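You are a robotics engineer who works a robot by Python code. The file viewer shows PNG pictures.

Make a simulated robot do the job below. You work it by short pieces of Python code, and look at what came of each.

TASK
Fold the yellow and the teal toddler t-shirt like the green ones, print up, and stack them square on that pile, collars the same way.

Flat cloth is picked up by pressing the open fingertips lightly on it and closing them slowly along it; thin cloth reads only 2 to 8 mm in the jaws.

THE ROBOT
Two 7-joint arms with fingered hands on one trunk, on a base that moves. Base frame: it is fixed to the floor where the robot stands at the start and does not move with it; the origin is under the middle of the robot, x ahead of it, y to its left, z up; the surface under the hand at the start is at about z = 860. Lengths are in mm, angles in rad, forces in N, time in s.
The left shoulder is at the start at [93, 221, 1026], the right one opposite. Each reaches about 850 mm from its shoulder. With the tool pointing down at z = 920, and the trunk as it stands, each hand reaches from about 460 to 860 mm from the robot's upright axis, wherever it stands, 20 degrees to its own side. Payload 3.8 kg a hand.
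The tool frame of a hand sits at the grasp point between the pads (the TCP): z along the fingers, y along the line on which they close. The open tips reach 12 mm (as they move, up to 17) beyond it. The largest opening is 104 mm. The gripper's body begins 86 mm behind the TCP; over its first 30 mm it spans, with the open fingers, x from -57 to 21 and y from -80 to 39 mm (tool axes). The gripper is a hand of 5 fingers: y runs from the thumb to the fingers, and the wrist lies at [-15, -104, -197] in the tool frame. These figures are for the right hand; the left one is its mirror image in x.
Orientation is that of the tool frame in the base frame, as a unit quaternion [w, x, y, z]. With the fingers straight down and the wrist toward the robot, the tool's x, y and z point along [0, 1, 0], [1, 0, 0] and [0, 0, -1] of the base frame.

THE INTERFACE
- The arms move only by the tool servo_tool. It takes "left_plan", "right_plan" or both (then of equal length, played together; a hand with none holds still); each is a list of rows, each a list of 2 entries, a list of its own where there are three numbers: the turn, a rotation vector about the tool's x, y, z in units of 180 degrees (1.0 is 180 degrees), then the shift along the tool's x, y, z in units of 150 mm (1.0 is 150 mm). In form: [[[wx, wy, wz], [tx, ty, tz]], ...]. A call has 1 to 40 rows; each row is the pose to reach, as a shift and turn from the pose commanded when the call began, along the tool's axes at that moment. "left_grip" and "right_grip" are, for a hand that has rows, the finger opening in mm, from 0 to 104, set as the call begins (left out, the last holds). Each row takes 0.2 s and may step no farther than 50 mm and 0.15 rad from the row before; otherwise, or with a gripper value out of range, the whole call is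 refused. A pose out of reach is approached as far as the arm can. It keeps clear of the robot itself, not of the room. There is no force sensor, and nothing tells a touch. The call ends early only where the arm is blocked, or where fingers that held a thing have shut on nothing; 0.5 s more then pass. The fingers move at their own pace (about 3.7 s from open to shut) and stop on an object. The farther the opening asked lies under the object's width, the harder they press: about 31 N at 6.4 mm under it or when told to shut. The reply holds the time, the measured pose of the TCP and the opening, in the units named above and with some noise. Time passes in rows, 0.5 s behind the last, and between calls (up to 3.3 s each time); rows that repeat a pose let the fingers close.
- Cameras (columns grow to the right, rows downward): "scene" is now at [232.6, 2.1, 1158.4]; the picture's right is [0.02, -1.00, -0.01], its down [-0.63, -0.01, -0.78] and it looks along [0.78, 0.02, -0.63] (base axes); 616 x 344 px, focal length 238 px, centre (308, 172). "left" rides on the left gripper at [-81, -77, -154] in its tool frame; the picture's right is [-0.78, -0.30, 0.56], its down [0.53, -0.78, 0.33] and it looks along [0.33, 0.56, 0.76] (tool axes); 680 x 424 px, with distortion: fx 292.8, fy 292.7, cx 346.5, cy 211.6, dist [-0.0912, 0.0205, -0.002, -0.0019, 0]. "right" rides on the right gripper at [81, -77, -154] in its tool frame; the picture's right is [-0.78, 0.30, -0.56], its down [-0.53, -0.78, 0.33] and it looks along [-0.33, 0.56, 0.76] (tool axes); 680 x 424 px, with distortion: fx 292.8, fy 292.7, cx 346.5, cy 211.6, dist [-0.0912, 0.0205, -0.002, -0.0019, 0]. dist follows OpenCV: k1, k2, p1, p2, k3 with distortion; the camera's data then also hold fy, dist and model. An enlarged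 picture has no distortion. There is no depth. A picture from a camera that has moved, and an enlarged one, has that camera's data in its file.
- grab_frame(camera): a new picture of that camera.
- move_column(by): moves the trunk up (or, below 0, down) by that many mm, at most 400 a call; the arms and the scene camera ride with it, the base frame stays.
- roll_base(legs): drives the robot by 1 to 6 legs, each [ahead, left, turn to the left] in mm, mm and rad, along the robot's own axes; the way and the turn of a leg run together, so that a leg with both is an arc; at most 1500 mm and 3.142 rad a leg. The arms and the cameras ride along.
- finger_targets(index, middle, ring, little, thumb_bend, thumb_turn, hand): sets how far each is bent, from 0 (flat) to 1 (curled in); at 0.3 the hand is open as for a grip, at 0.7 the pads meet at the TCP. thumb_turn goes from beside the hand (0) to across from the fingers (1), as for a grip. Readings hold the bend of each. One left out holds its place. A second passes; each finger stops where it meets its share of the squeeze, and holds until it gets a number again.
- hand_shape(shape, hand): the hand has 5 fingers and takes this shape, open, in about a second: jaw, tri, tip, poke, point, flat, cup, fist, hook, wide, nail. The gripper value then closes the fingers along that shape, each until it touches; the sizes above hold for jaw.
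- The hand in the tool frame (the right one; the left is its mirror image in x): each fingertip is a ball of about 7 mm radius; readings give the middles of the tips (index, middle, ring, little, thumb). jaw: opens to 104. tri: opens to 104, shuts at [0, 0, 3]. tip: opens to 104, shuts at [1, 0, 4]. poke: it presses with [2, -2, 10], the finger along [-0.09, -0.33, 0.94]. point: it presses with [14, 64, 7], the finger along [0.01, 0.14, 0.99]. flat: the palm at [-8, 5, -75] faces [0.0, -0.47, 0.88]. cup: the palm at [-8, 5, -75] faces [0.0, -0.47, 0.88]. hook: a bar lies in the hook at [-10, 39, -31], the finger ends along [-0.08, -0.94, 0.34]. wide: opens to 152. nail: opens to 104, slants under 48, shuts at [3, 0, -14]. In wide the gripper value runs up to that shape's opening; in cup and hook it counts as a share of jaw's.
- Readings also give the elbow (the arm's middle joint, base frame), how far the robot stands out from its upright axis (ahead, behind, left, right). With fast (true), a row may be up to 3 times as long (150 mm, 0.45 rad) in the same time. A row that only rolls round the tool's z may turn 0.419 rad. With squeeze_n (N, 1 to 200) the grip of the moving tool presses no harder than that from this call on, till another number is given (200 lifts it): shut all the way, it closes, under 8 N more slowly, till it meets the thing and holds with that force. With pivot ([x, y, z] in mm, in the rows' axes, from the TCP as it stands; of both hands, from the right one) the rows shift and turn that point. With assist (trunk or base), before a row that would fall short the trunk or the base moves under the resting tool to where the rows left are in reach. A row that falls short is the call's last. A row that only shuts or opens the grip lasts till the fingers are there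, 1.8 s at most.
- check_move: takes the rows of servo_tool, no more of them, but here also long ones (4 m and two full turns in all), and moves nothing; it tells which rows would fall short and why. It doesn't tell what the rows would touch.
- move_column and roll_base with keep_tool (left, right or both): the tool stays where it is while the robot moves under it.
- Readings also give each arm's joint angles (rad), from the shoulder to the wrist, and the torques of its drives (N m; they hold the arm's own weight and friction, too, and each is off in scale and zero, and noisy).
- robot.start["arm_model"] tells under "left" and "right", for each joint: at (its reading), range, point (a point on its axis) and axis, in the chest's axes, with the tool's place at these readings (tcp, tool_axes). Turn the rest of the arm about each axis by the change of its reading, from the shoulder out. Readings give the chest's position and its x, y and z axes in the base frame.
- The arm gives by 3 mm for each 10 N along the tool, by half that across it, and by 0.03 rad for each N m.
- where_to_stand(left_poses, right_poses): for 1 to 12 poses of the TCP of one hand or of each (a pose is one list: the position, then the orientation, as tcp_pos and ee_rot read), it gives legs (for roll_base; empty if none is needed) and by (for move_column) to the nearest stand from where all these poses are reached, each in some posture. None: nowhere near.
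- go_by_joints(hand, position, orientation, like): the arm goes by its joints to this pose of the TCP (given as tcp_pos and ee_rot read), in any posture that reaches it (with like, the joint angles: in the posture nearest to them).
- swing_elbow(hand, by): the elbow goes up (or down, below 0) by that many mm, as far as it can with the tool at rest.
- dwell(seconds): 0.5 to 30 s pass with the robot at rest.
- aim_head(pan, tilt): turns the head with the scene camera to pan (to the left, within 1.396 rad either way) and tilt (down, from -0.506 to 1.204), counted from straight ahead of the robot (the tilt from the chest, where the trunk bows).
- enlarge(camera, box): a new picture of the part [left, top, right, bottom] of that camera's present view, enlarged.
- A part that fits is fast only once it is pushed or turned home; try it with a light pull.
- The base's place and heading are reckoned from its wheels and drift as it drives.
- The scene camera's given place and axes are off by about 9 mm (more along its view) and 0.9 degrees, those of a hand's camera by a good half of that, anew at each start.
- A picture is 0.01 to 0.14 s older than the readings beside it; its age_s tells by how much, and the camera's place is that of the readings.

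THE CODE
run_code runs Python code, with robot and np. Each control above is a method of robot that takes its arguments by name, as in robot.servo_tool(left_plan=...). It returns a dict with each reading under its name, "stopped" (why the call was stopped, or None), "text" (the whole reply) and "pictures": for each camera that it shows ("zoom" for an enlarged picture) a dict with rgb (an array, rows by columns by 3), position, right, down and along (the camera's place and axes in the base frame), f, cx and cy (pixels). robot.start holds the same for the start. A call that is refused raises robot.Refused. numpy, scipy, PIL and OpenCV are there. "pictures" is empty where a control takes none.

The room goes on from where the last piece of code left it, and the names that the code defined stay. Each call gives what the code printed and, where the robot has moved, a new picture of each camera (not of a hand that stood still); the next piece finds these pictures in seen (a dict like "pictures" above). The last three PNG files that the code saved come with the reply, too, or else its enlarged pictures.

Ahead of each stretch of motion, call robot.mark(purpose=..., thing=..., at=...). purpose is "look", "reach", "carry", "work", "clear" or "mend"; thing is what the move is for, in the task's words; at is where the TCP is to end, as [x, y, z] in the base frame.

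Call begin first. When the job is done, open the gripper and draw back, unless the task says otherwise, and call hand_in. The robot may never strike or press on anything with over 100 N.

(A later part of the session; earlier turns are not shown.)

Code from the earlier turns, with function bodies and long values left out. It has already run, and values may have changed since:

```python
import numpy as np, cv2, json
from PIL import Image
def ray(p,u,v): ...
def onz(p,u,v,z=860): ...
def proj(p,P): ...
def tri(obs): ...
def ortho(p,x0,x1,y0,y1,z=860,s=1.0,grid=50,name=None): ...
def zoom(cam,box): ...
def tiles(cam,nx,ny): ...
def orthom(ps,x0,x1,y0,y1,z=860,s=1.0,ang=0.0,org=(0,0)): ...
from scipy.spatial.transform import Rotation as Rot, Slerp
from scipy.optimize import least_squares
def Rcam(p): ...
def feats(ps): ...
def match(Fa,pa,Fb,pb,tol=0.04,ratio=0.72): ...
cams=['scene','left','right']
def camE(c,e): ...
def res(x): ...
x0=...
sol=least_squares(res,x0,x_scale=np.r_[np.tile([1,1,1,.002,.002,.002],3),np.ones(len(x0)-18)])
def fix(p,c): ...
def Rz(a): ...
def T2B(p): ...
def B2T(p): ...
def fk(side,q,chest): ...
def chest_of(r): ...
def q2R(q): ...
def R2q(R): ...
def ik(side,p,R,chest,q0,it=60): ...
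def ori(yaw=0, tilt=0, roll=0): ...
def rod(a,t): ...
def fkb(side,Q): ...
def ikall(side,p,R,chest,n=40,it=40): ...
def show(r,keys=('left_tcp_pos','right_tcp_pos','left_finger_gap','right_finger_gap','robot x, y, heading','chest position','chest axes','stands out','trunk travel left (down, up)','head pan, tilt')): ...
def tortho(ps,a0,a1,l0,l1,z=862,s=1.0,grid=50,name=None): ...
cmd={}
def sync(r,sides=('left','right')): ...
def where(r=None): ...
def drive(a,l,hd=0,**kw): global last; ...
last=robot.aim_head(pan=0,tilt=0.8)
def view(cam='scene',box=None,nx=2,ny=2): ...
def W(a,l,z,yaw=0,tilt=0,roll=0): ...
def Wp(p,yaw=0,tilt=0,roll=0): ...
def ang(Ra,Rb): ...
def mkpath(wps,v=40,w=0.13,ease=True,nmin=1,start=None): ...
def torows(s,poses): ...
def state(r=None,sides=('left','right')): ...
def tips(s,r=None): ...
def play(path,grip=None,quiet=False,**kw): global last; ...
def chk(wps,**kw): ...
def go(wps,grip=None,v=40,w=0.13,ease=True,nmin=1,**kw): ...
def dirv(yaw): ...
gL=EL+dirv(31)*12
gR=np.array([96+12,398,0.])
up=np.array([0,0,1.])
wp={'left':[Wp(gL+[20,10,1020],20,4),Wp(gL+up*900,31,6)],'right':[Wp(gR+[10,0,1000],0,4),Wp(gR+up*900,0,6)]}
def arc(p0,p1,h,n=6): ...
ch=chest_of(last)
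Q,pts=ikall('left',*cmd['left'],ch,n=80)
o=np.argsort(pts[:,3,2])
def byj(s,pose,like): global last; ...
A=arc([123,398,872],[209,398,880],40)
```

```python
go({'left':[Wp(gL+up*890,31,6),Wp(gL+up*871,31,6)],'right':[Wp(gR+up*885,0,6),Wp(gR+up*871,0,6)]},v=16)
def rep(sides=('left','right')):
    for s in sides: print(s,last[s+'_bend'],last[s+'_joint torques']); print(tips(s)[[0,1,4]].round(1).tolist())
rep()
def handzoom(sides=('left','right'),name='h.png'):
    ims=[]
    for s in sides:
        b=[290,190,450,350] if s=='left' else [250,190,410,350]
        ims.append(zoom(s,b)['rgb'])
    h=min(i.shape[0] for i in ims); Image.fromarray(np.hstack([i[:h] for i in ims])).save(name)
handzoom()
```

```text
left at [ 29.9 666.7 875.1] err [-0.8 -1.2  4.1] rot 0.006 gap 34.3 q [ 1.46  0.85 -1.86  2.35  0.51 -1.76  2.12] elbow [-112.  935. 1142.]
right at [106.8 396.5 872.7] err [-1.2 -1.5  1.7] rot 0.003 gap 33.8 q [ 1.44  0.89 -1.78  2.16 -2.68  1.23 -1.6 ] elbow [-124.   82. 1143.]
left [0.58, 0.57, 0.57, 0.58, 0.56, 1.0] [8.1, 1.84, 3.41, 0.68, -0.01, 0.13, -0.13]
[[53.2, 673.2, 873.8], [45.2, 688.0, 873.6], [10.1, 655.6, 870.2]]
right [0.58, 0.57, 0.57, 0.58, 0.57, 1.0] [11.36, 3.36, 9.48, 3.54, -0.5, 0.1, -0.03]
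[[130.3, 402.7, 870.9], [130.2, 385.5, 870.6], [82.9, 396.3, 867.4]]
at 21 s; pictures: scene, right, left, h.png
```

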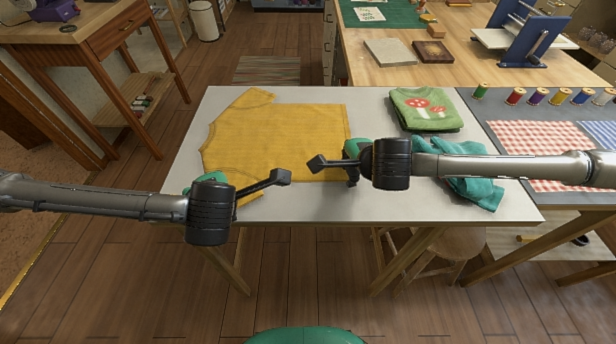

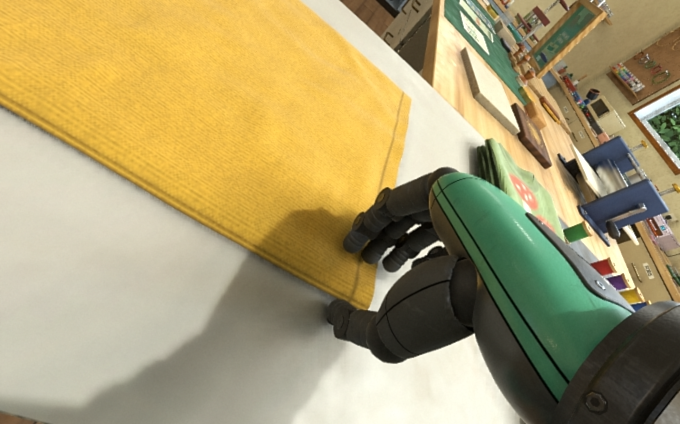

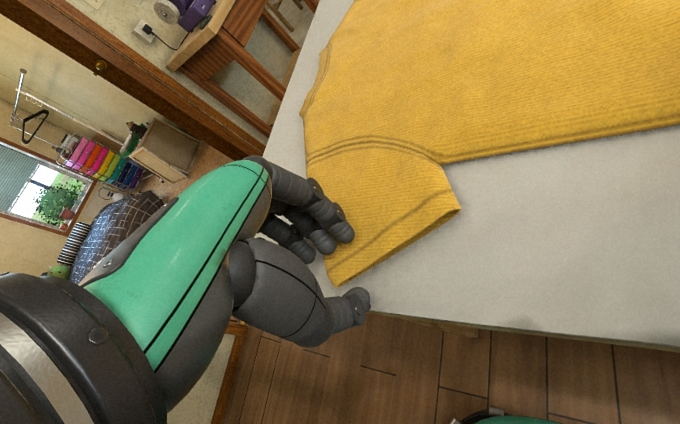

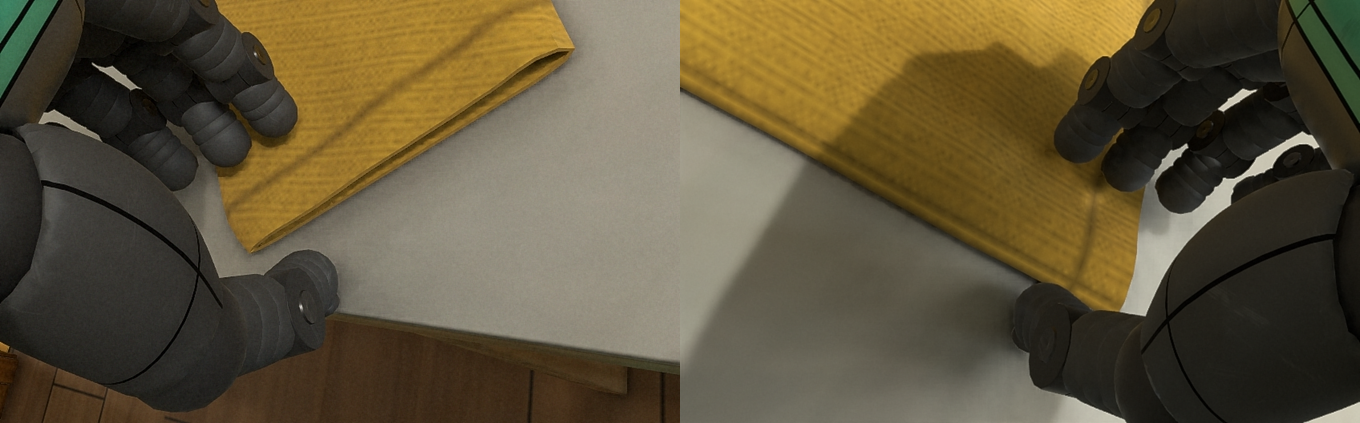

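```python
def close(targets,n=6,hold=4,**kw):
    path={}
    for s,(p,R) in targets.items():
        p0,Ra=cmd[s]; sl=Slerp([0,1],Rot.from_matrix(np.array([Ra,R])))
        path[s]=[(p0+(p-p0)*min(1,(i+1)/n),sl(min(1,(i+1)/n)).as_matrix()) for i in range(n+hold)]
    return play(path,grip=0,**kw)
robot.mark(purpose='reach',thing='yellow t-shirt, near sleeve and hem corner',at=list(T2B(gL+dirv(31)*14+up*873)))
gL2=gL+dirv(31)*14; gR2=gR+dirv(0)*14
close({'left':Wp(gL2+up*872.5,31,6),'right':Wp(gR2+up*870.5,0,6)})
rep(); handzoom()
```

```text
left at [ 43.  675.1 874.6] err [0.3 0.  2.1] rot 0.003 gap 0.0 q [ 1.48  0.87 -1.88  2.32  0.52 -1.71  2.1 ] elbow [-114.  938. 1148.]
right at [121.4 396.4 872.2] err [-0.6 -1.6  1.7] rot 0.002 gap 0.0 q [ 1.44  0.88 -1.77  2.11 -2.66  1.2  -1.62] elbow [-121.   85. 1144.]
left [0.7, 0.72, 0.72, 0.72, 0.7, 1.0] [8.57, 0.87, 4.2, 1.14, -0.12, -0.18, 0.02]
[[49.6, 671.3, 870.7], [37.9, 683.3, 871.2], [41.2, 674.3, 872.2]]
right [0.7, 0.71, 0.72, 0.72, 0.7, 1.0] [10.52, 2.25, 8.96, 2.65, -0.69, 0.13, 0.06]
[[124.6, 403.2, 868.2], [122.4, 384.0, 868.0], [114.9, 395.8, 868.4]]
at 24 s; pictures: scene, right, left, h.png
```

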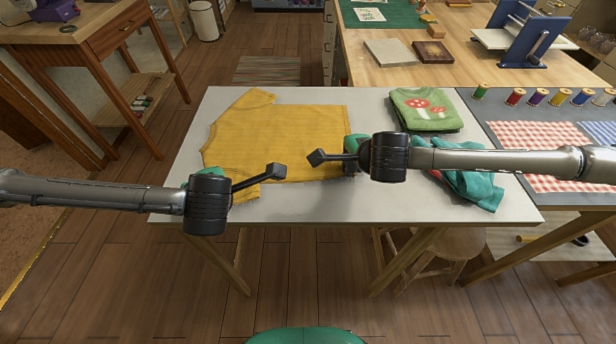

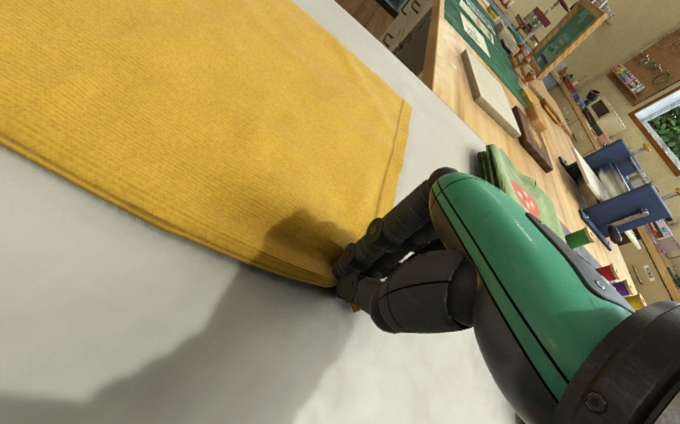

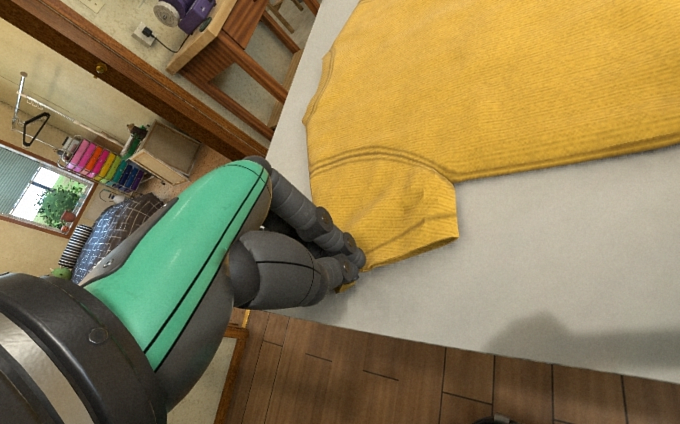

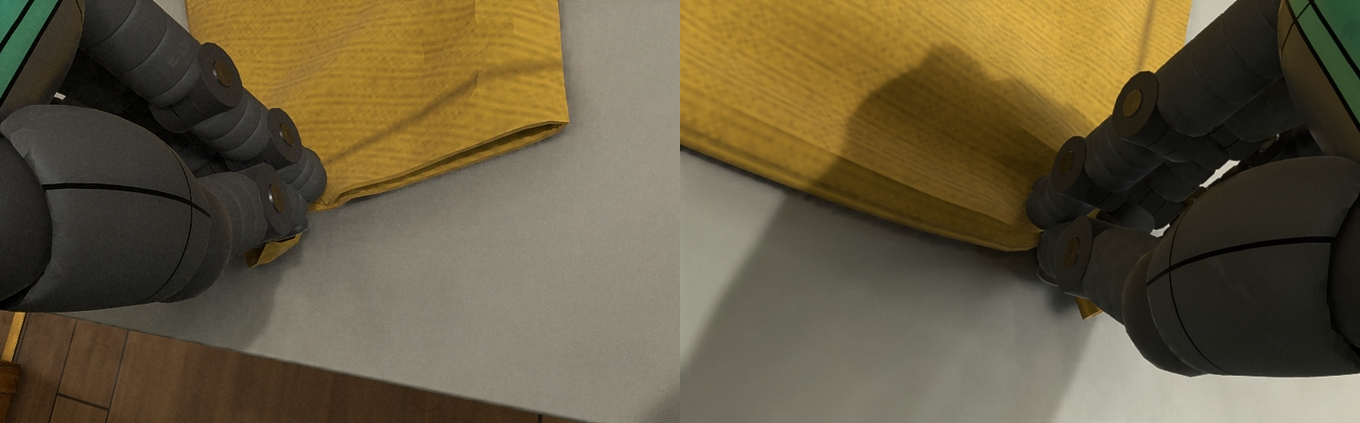

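```python
robot.mark(purpose='work',thing='yellow t-shirt, fold the near side in',at=list(T2B([288,674,882])))
AL=arc([43,675,874],[288,674,882],95); AR=arc([121,398,872],[209,398,880],42)
wl=[Wp(p,31-50*(i+1)/6,6+(-22-6)*(i+1)/6) for i,p in enumerate(AL)]
wr=[Wp(p,0,6+(-42-6)*(i+1)/6) for i,p in enumerate(AR)]
go({'left':wl[:3],'right':wr[:3]},v=22,w=0.09)
handzoom()
```

```text
left at [165.7 674.4 972.8] err [ 0.2 -0.1 -0.2] rot 0.005 gap 0.0 q [ 1.7   0.89 -1.65  1.89  1.1  -1.3   1.19] elbow [-113.  942. 1201.]
right at [164.7 396.5 918.2] err [-0.3 -1.5  0.2] rot 0.004 gap 0.0 q [ 1.58  0.7  -1.63  1.67 -1.94  1.29 -2.1 ] elbow [ -82.  127. 1174.]
at 26 s; pictures: scene, right, left, h.png
```

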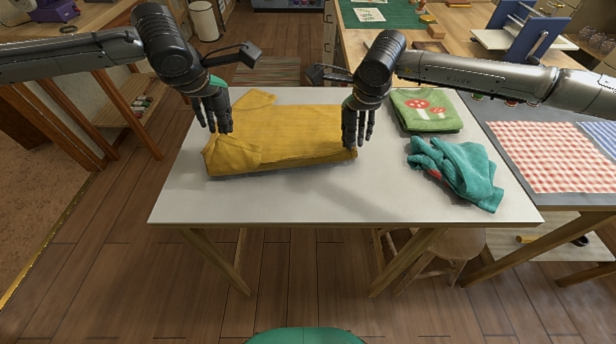

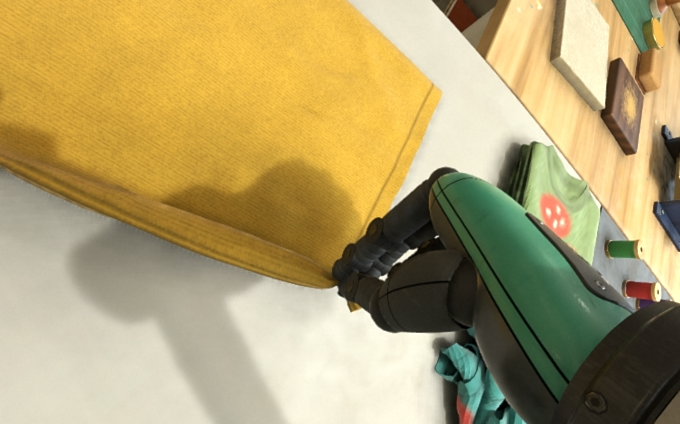

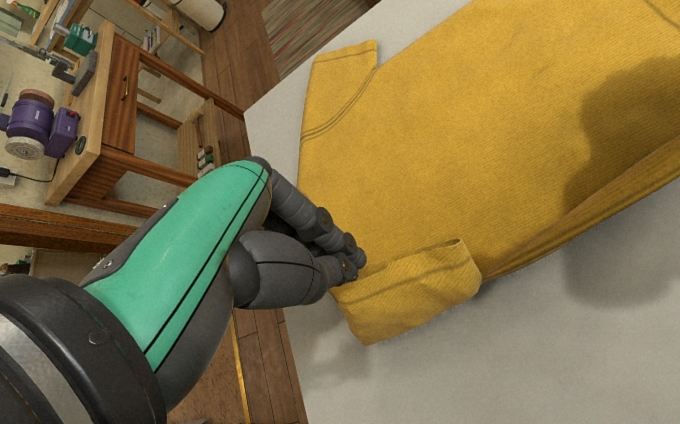

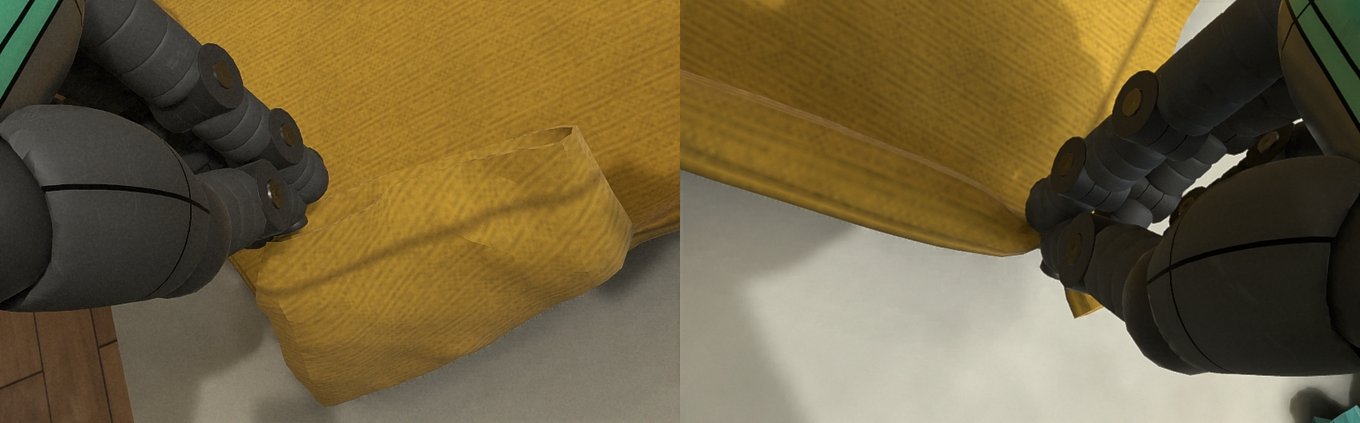

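```python
go({'left':wl[3:],'right':wr[3:]},v=22,w=0.09)
V=view(box=[150,70,420,230]); tortho(V,20,520,330,850,z=866,s=1.8,name='t.png')
Image.fromarray(zoom('scene',[180,90,400,213])['rgb']).save('a.png')
handzoom()
```

```text
left at [288.2 674.  882.1] err [ 0.2 -0.   0.1] rot 0.003 gap 0.0 q [ 1.52  0.33 -1.58  0.74  1.49 -1.17  0.09] elbow [ -38.  801. 1151.]
right at [208.9 396.9 880. ] err [-0.1 -1.1  0. ] rot 0.004 gap 0.0 q [ 1.51  0.24 -1.58  0.74 -1.6   1.5  -2.64] elbow [ -36.  251. 1147.]
at 30 s; pictures: scene, right, left, t.png, a.png, h.png
```

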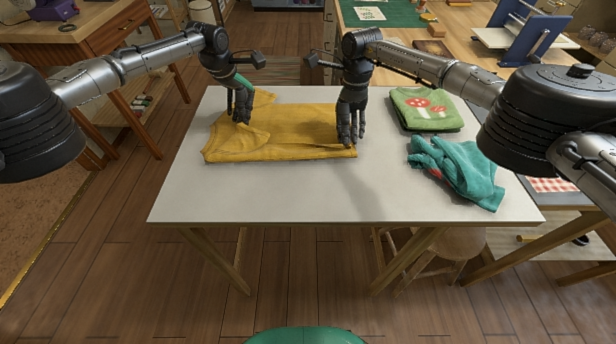

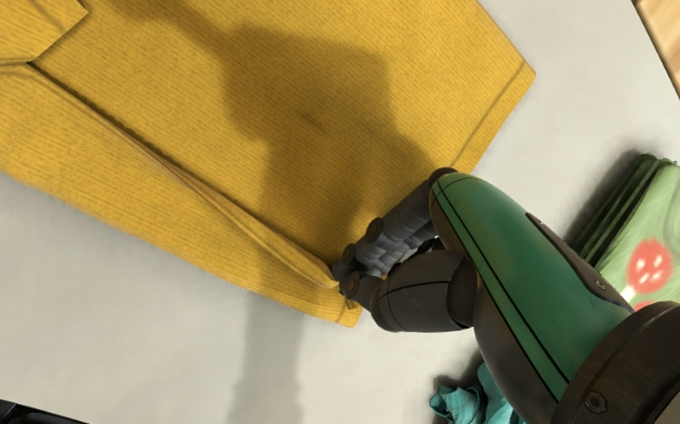

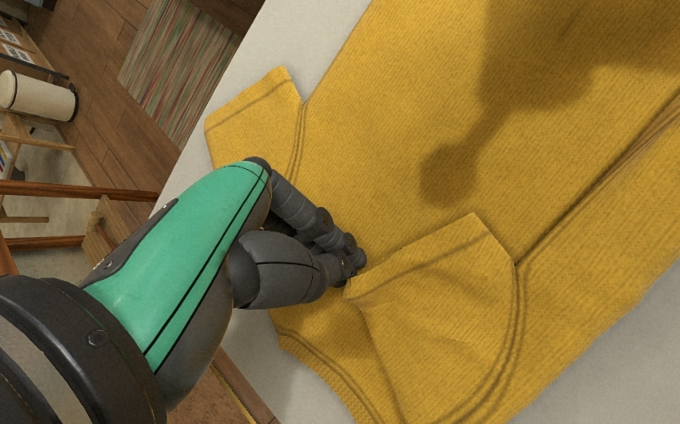

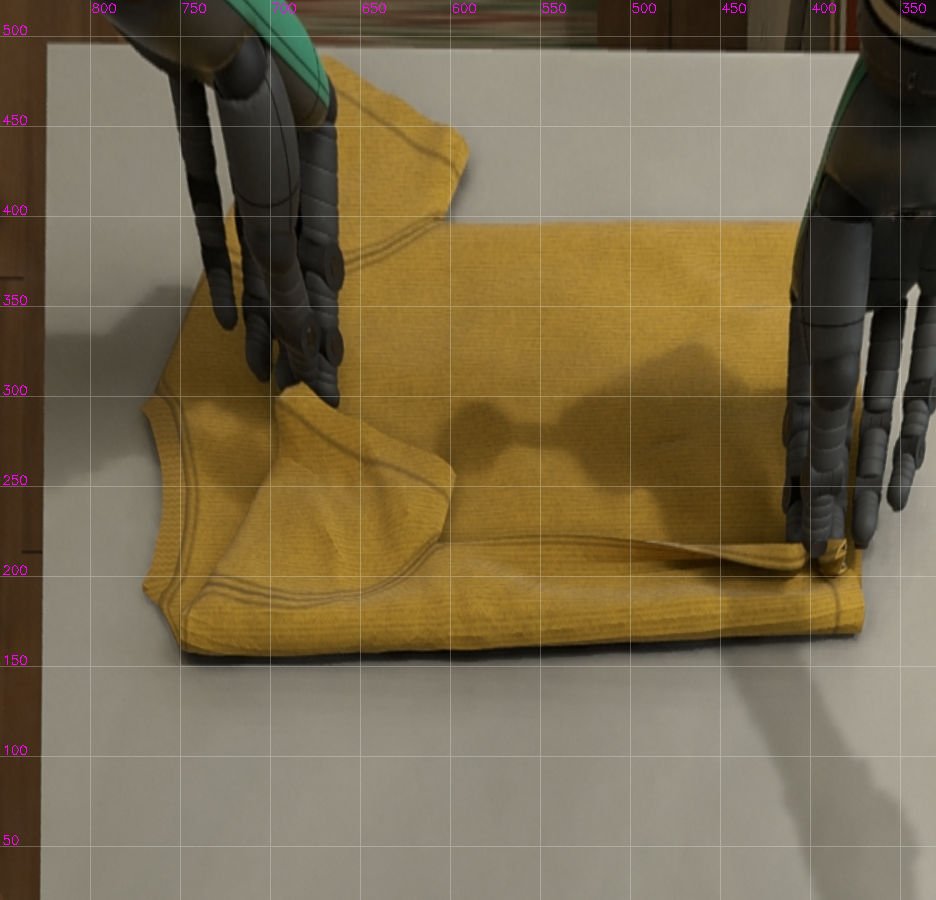

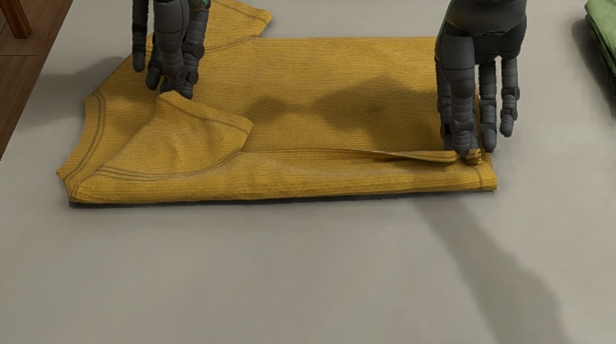

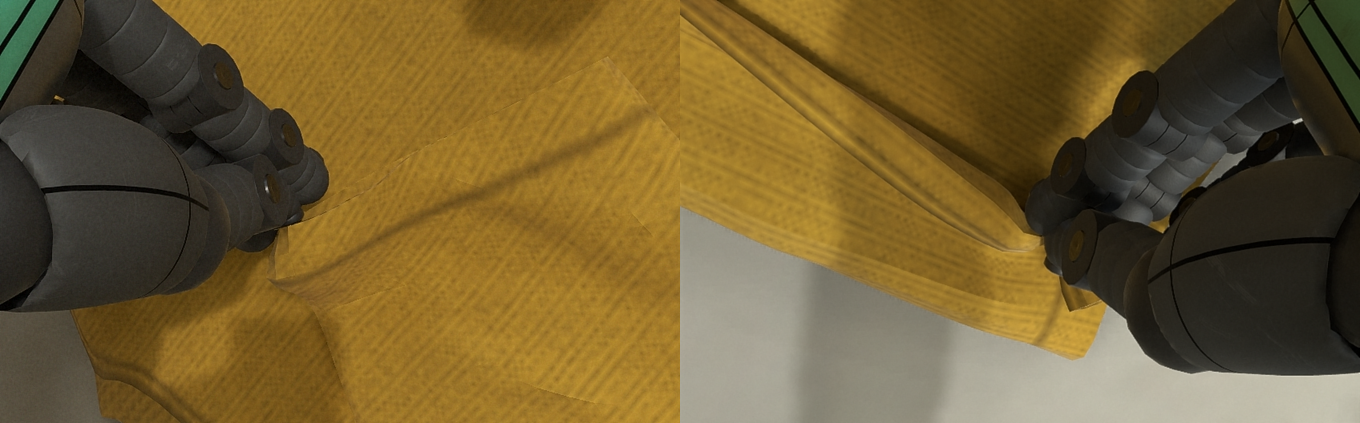

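```python
go({'left':[W(306,675,881,-19,-15)]},v=8,quiet=True)
robot.mark(purpose='clear',thing='yellow t-shirt',at=list(T2B([330,672,930])))
go({'left':[W(309,675,883,-19,-15),W(316,673,886,-19,-12)],'right':[W(212,398,886,0,-42),W(220,398,891,0,-40)]},grip=24,v=3,ease=False,nmin=5)
handzoom(); Image.fromarray(zoom('scene',[180,90,400,213])['rgb']).save('a.png')
```

```text
left at [316.3 673.3 885.9] err [ 0.3  0.3 -0.1] rot 0.004 gap 25.7 q [ 1.5   0.4  -1.55  0.83  1.43 -1.    0.13] elbow [ -43.  820. 1148.]
right at [219.5 396.2 891. ] err [-0.5 -1.8  0. ] rot 0.005 gap 24.2 q [ 1.52  0.23 -1.58  0.72 -1.61  1.49 -2.66] elbow [ -34.  254. 1153.]
at 33 s; pictures: scene, right, left, h.png, a.png
```

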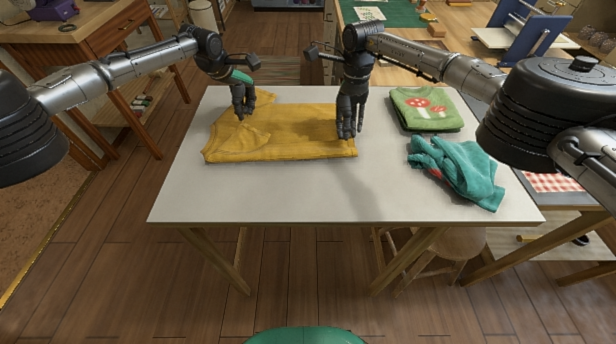

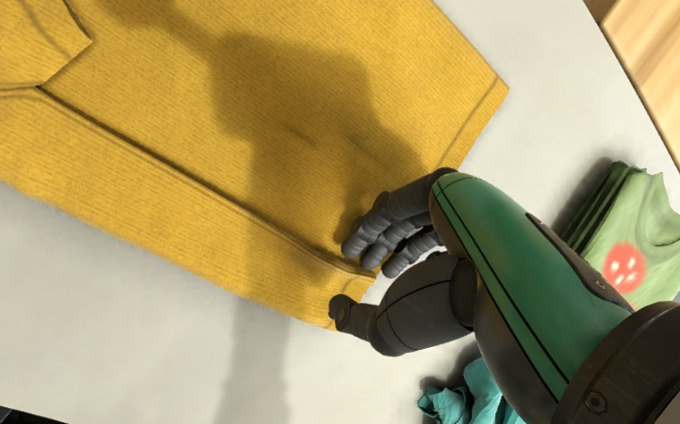

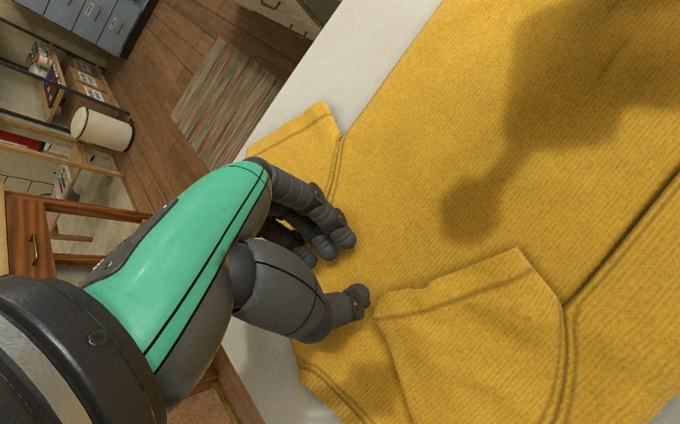

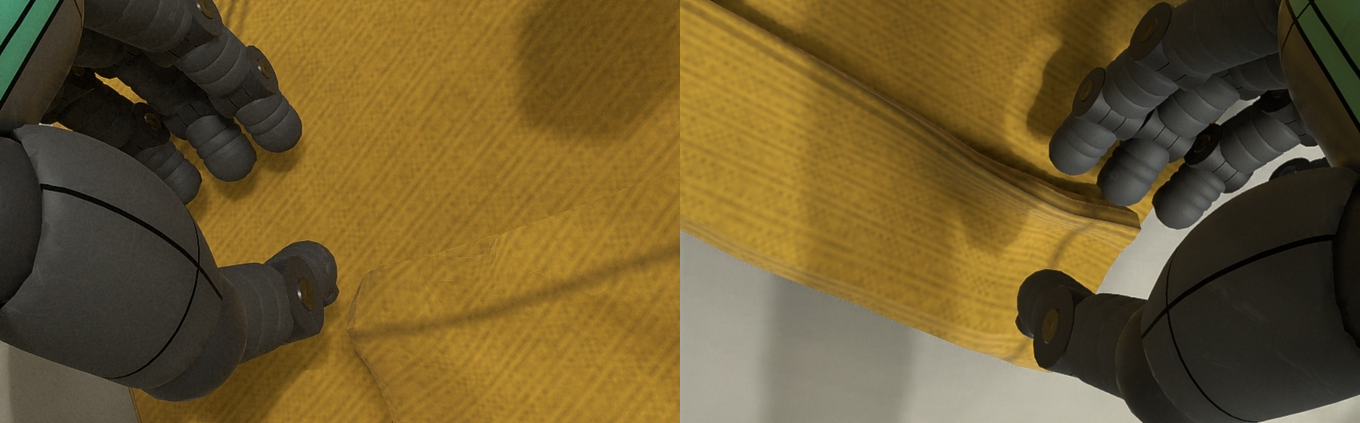

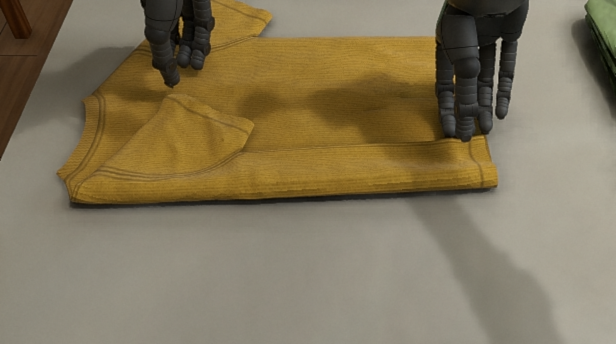

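```python
V=view(box=[150,70,420,230]); tortho(V,100,520,330,850,z=866,s=2,name='t.png')
print(last['stands out'],where())
r=robot.where_to_stand(left_poses=[list(map(float,np.r_[W(472,655,872,-25,0)[0],R2q(W(472,655,872,-25,0)[1])]))]); print(r['text'])
```

```text
[740.0, 350.0, 370.0, 350.0] (np.float64(-355.32062310006773), np.float64(510.1580684452414), np.float64(-0.31512678732195304))
legs: [[150.0, 0.0, 0.0]]
by: -200.0
at 33 s; pictures: scene, t.png
```

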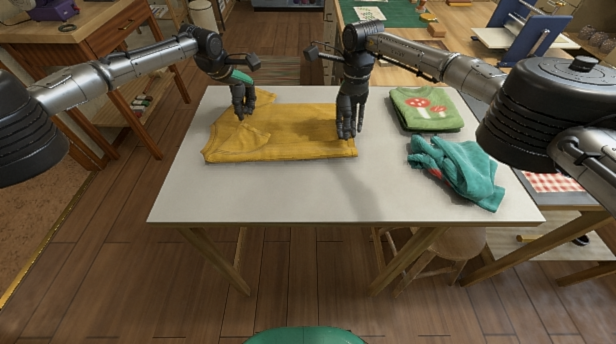

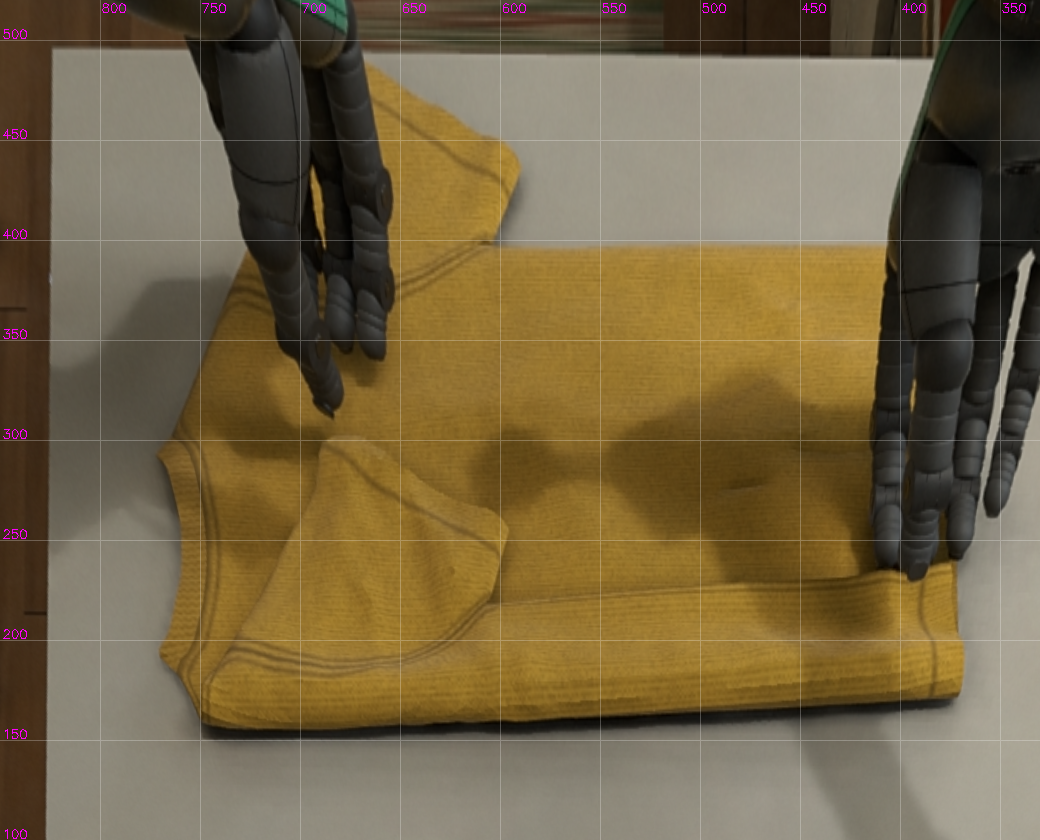

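```python
robot.mark(purpose='reach',thing='yellow t-shirt, far sleeve and hem corner',at=list(T2B([468,657,900])))
go({'left':[W(330,668,930,-22,-8),W(345,660,1000,-28,-3)],'right':[W(240,397,925,0,-30),W(290,394,1000,0,-3)]},grip=36,v=35,quiet=True)
drive(-262,510,0)
last=robot.move_column(by=-70); sync(last); state(); print(last['chest position'],last['stands out'])
V=view(box=[110,60,450,260]); tortho(V,100,520,330,850,z=865,s=2,name='t.png')
ims=[tortho(view(c),300,520,l0,l0+220,z=865,s=2.5) for c,l0 in [('left',540),('right',330)]]
Image.fromarray(np.hstack(ims)).save('a.png')
```

```text
stand [-267.6  511.8    0. ] None
left at [436.3 665.2 932.5] err [0. 0. 0.] rot 0.0 gap 35.9 q [ 1.39  0.38 -0.77  1.04  0.95 -1.33 -0.07] elbow [  61.  824. 1041.]
right at [381.8 397.  932.8] err [0. 0. 0.] rot 0.0 gap 34.6 q [ 1.72  0.6  -1.49  1.46 -2.06  1.25 -2.23] elbow [  51.  153. 1115.]
[283.4, 364.3, 1125.4] [770.0, 360.0, 390.0, 430.0]
at 38 s; pictures: scene, right, left, t.png, a.png
```

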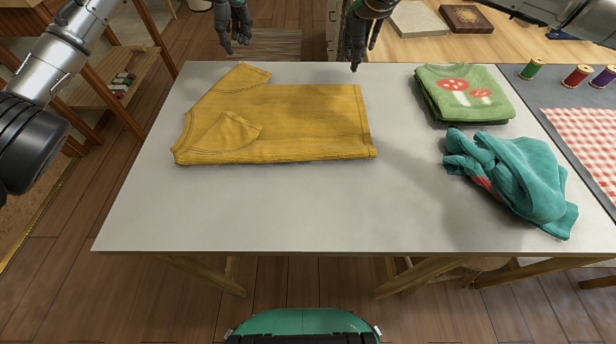

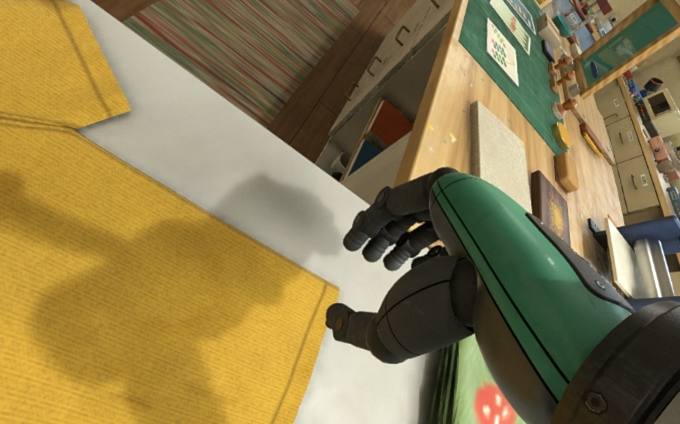

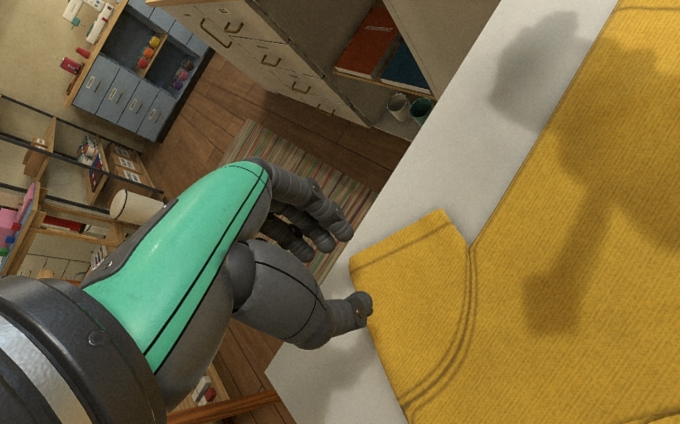

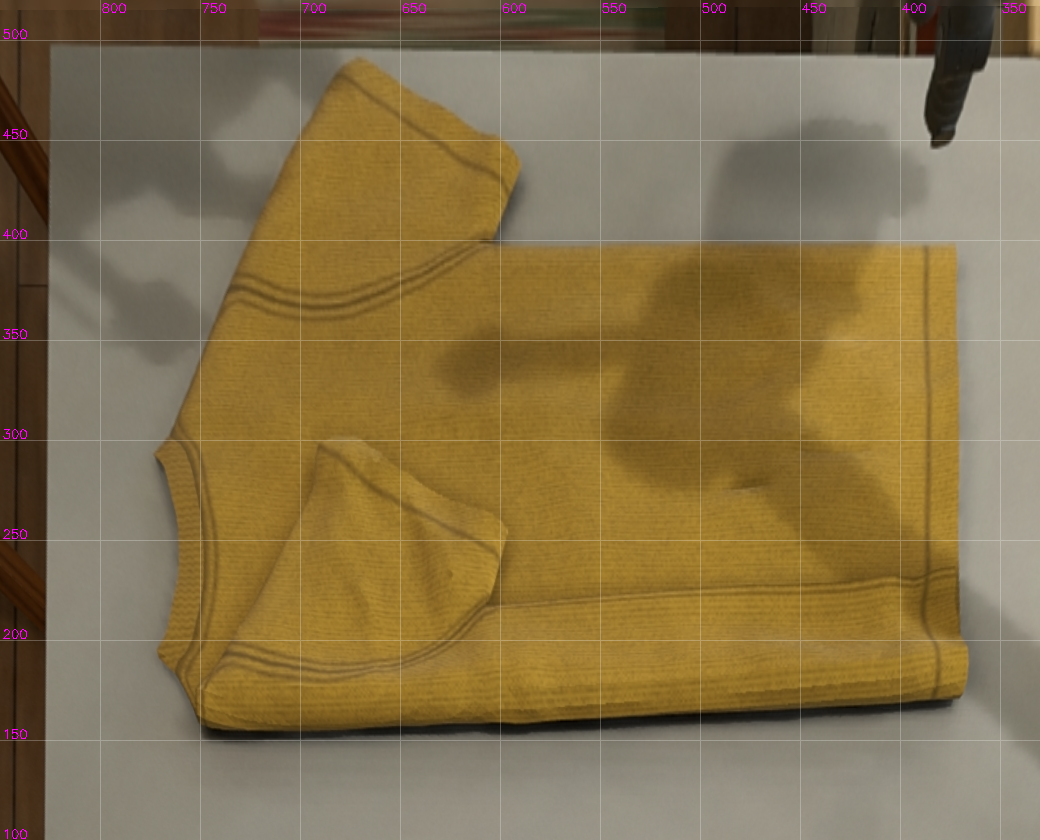

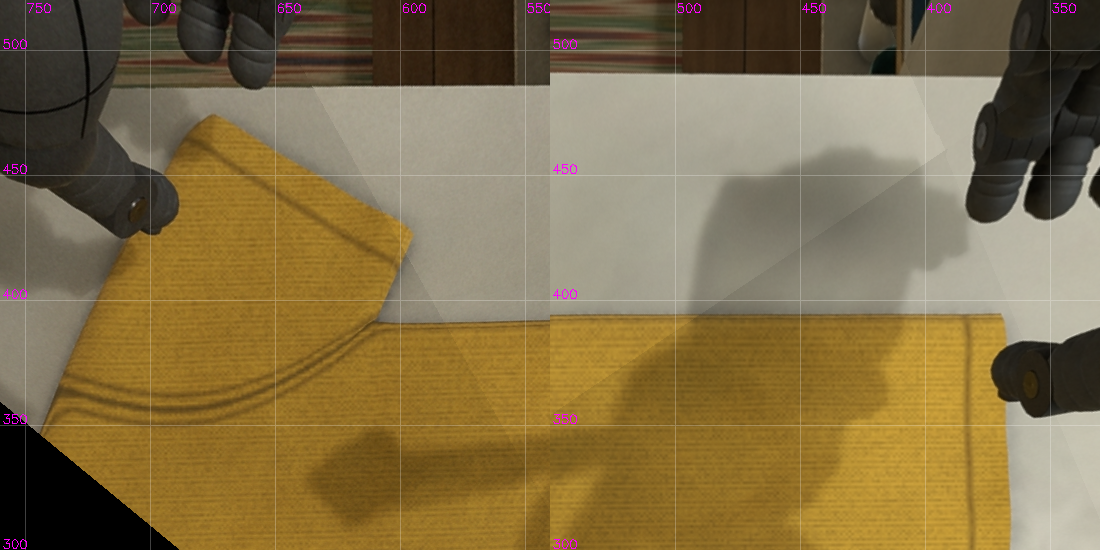

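```python
def tipover(sides=('left','right'),name='h.png',extra=None):
    ims=[]
    for s in sides:
        b=[290,190,450,350] if s=='left' else [250,190,410,350]
        r=robot.enlarge(camera=s,box=b); p=fix(r['pictures']['zoom'],s); im=p['rgb'].copy()
        for t in tips(s):
            P=T2B(t); uv=proj(p,P); d=(P-p['position'])@p['along']
            cv2.circle(im,(int(uv[0]),int(uv[1])),int(7*p['f']/d),(0,255,0),1)
        ims.append(im)
    h=min(i.shape[0] for i in ims); Image.fromarray(np.hstack([i[:h] for i in ims])).save(name)
tipover()
```

```text
at 38 s; pictures: h.png
```

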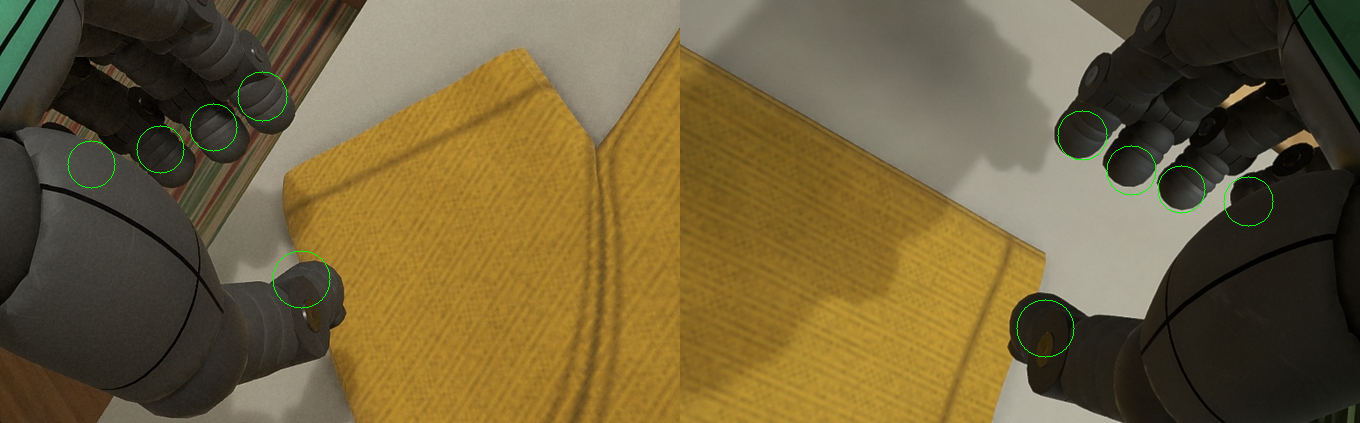

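```python
TIPOBS=[]
for s,px in [('left',{0:(271,109),1:(223,139),2:(171,164),4:(311,290)}),('right',{0:(400,137),1:(449,166),2:(501,187),4:(363,322)})]:
    b=[290,190,450,350] if s=='left' else [250,190,410,350]
    p=zoom(s,b); R=Rcam(p)
    for i,(u,v) in px.items():
        w=np.array([(u-p['cx'])/p['f'],(v-p['cy'])/p['f'],1]); TIPOBS.append((s,R.T@(T2B(tips(s)[i])-p['position']),w/np.linalg.norm(w)))
def res2(x):
    r=list(res(x))
    for s,P,w in TIPOBS:
        e=x[6*cams.index(s):][:6]; q=Rot.from_rotvec(e[3:]).as_matrix().T@(P-e[:3]); q/=np.linalg.norm(q); r+=list(np.cross(q,w)/0.004)
    return np.array(r)
sol2=least_squares(res2,sol.x,x_scale=np.r_[np.tile([1,1,1,.002,.002,.002],3),np.ones(len(x0)-18)])
print(sol2.cost,sol2.x[:18].reshape(3,6),sol2.x[18])
CE={c:sol2.x[6*i:6*i+6].copy() for i,c in enumerate(cams)}
tipover()
ims=[tortho(view(c),300,520,l0,l0+220,z=z,s=2.5) for c,l0,z in [('left',540,867),('right',330,864)]]
Image.fromarray(np.hstack(ims)).save('a.png')
V=view(box=[110,60,450,260]); tortho(V,100,520,330,850,z=865,s=2,name='t.png')
```

```text
81.75152784016475 [[ 6.044 -1.797  0.487 -0.004  0.016  0.011]
 [ 0.354 -0.753 -4.248 -0.003  0.007  0.009]
 [-3.545 -7.199 -3.952  0.002 -0.003  0.015]] 862.9929745827202
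at 38 s; pictures: h.png, a.png, t.png
```

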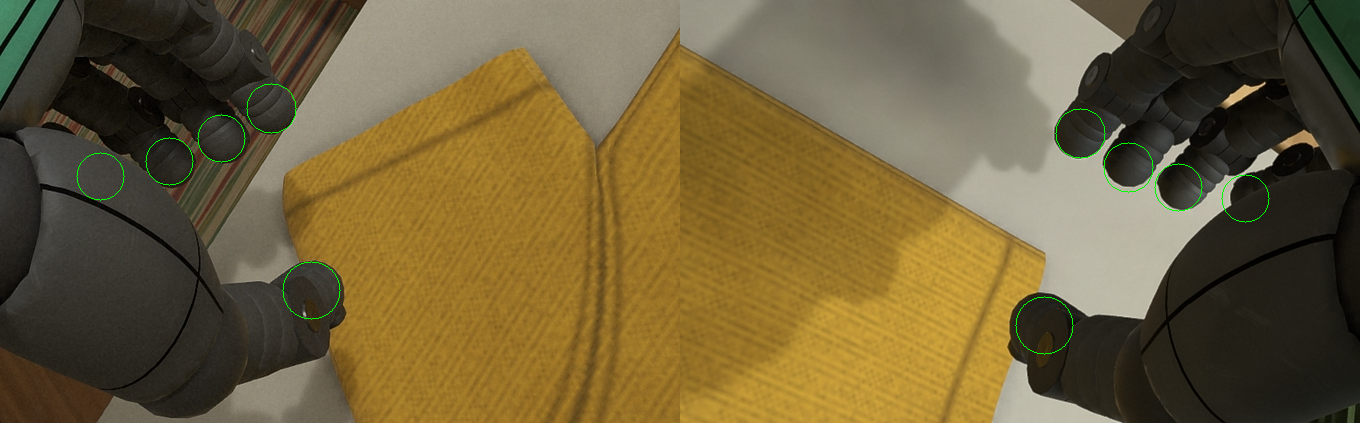

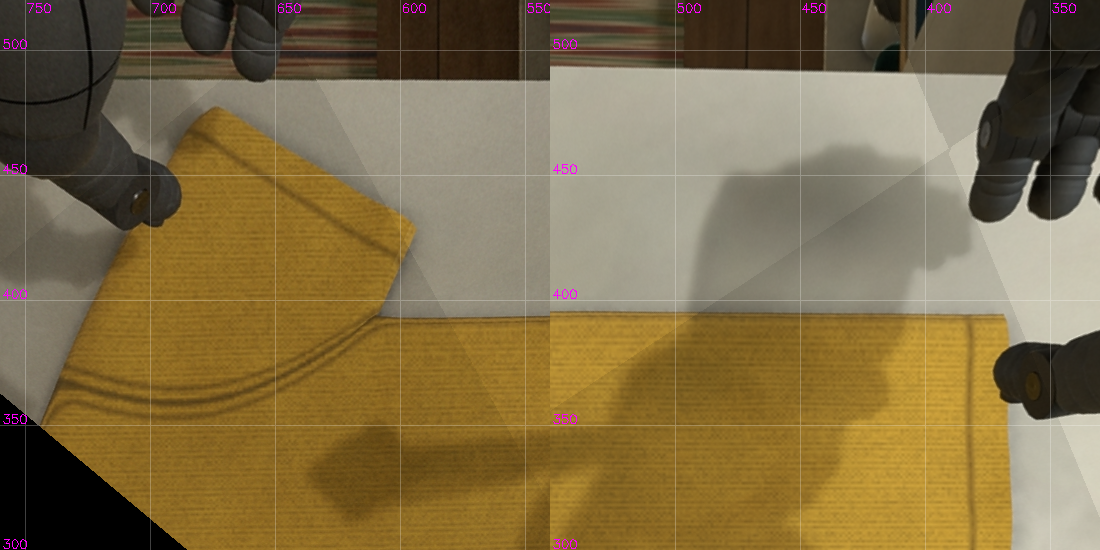

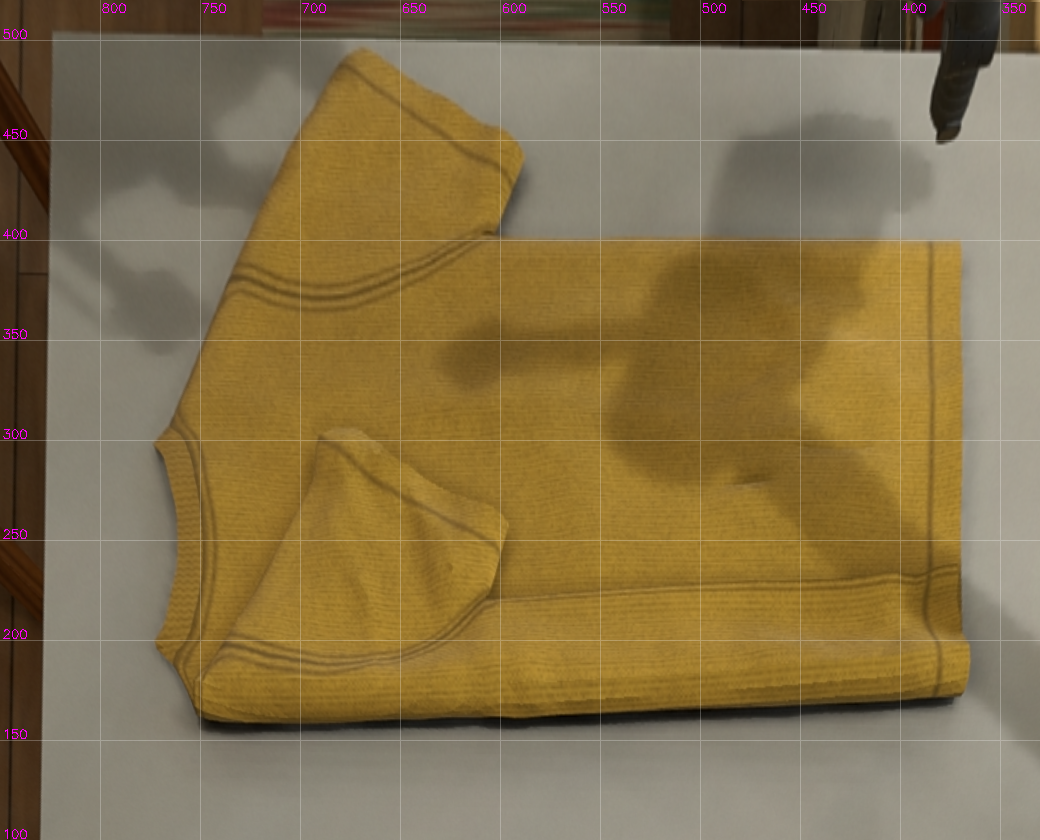

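```python
CE['scene']=sol.x[:6].copy()
EL=np.array([466.7,656.9,0]); gL=EL-dirv(-31)*15; gR=np.array([379,389,0.])
wp={'left':[Wp(gL+up*895,-31,-3),Wp(gL+up*873,-31,-3)],'right':[Wp(gR+up*895,0,-3),Wp(gR+up*871,0,-3)]}
robot.mark(purpose='reach',thing='yellow t-shirt, far sleeve and hem corner',at=list(T2B(gL+up*873)))
go(wp,v=14); rep(); handzoom()
```

```text
left at [453.1 664.3 871.1] err [-0.8 -0.4 -1.9] rot 0.012 gap 35.9 q [ 1.36  0.29 -0.77  0.82  0.97 -1.2  -0.26] elbow [  65.  800. 1032.]
right at [378.8 389.1 871.2] err [-0.2  0.1  0.2] rot 0.004 gap 34.8 q [ 1.63  0.62 -1.54  1.47 -2.14  1.15 -2.18] elbow [  46.  148. 1091.]
left [0.56, 0.56, 0.56, 0.56, 0.56, 1.0] [17.71, 1.12, 4.79, 4.93, 0.21, 0.73, 0.03]
[[470.5, 646.3, 865.7], [480.2, 661.1, 865.8], [430.8, 677.6, 869.9]]
right [0.57, 0.56, 0.56, 0.57, 0.57, 1.0] [13.56, 1.56, 9.46, 2.75, -0.11, -0.06, -0.02]
[[403.6, 394.9, 865.9], [401.9, 377.9, 867.3], [352.7, 388.8, 869.3]]
at 40 s; pictures: scene, right, left, h.png
```

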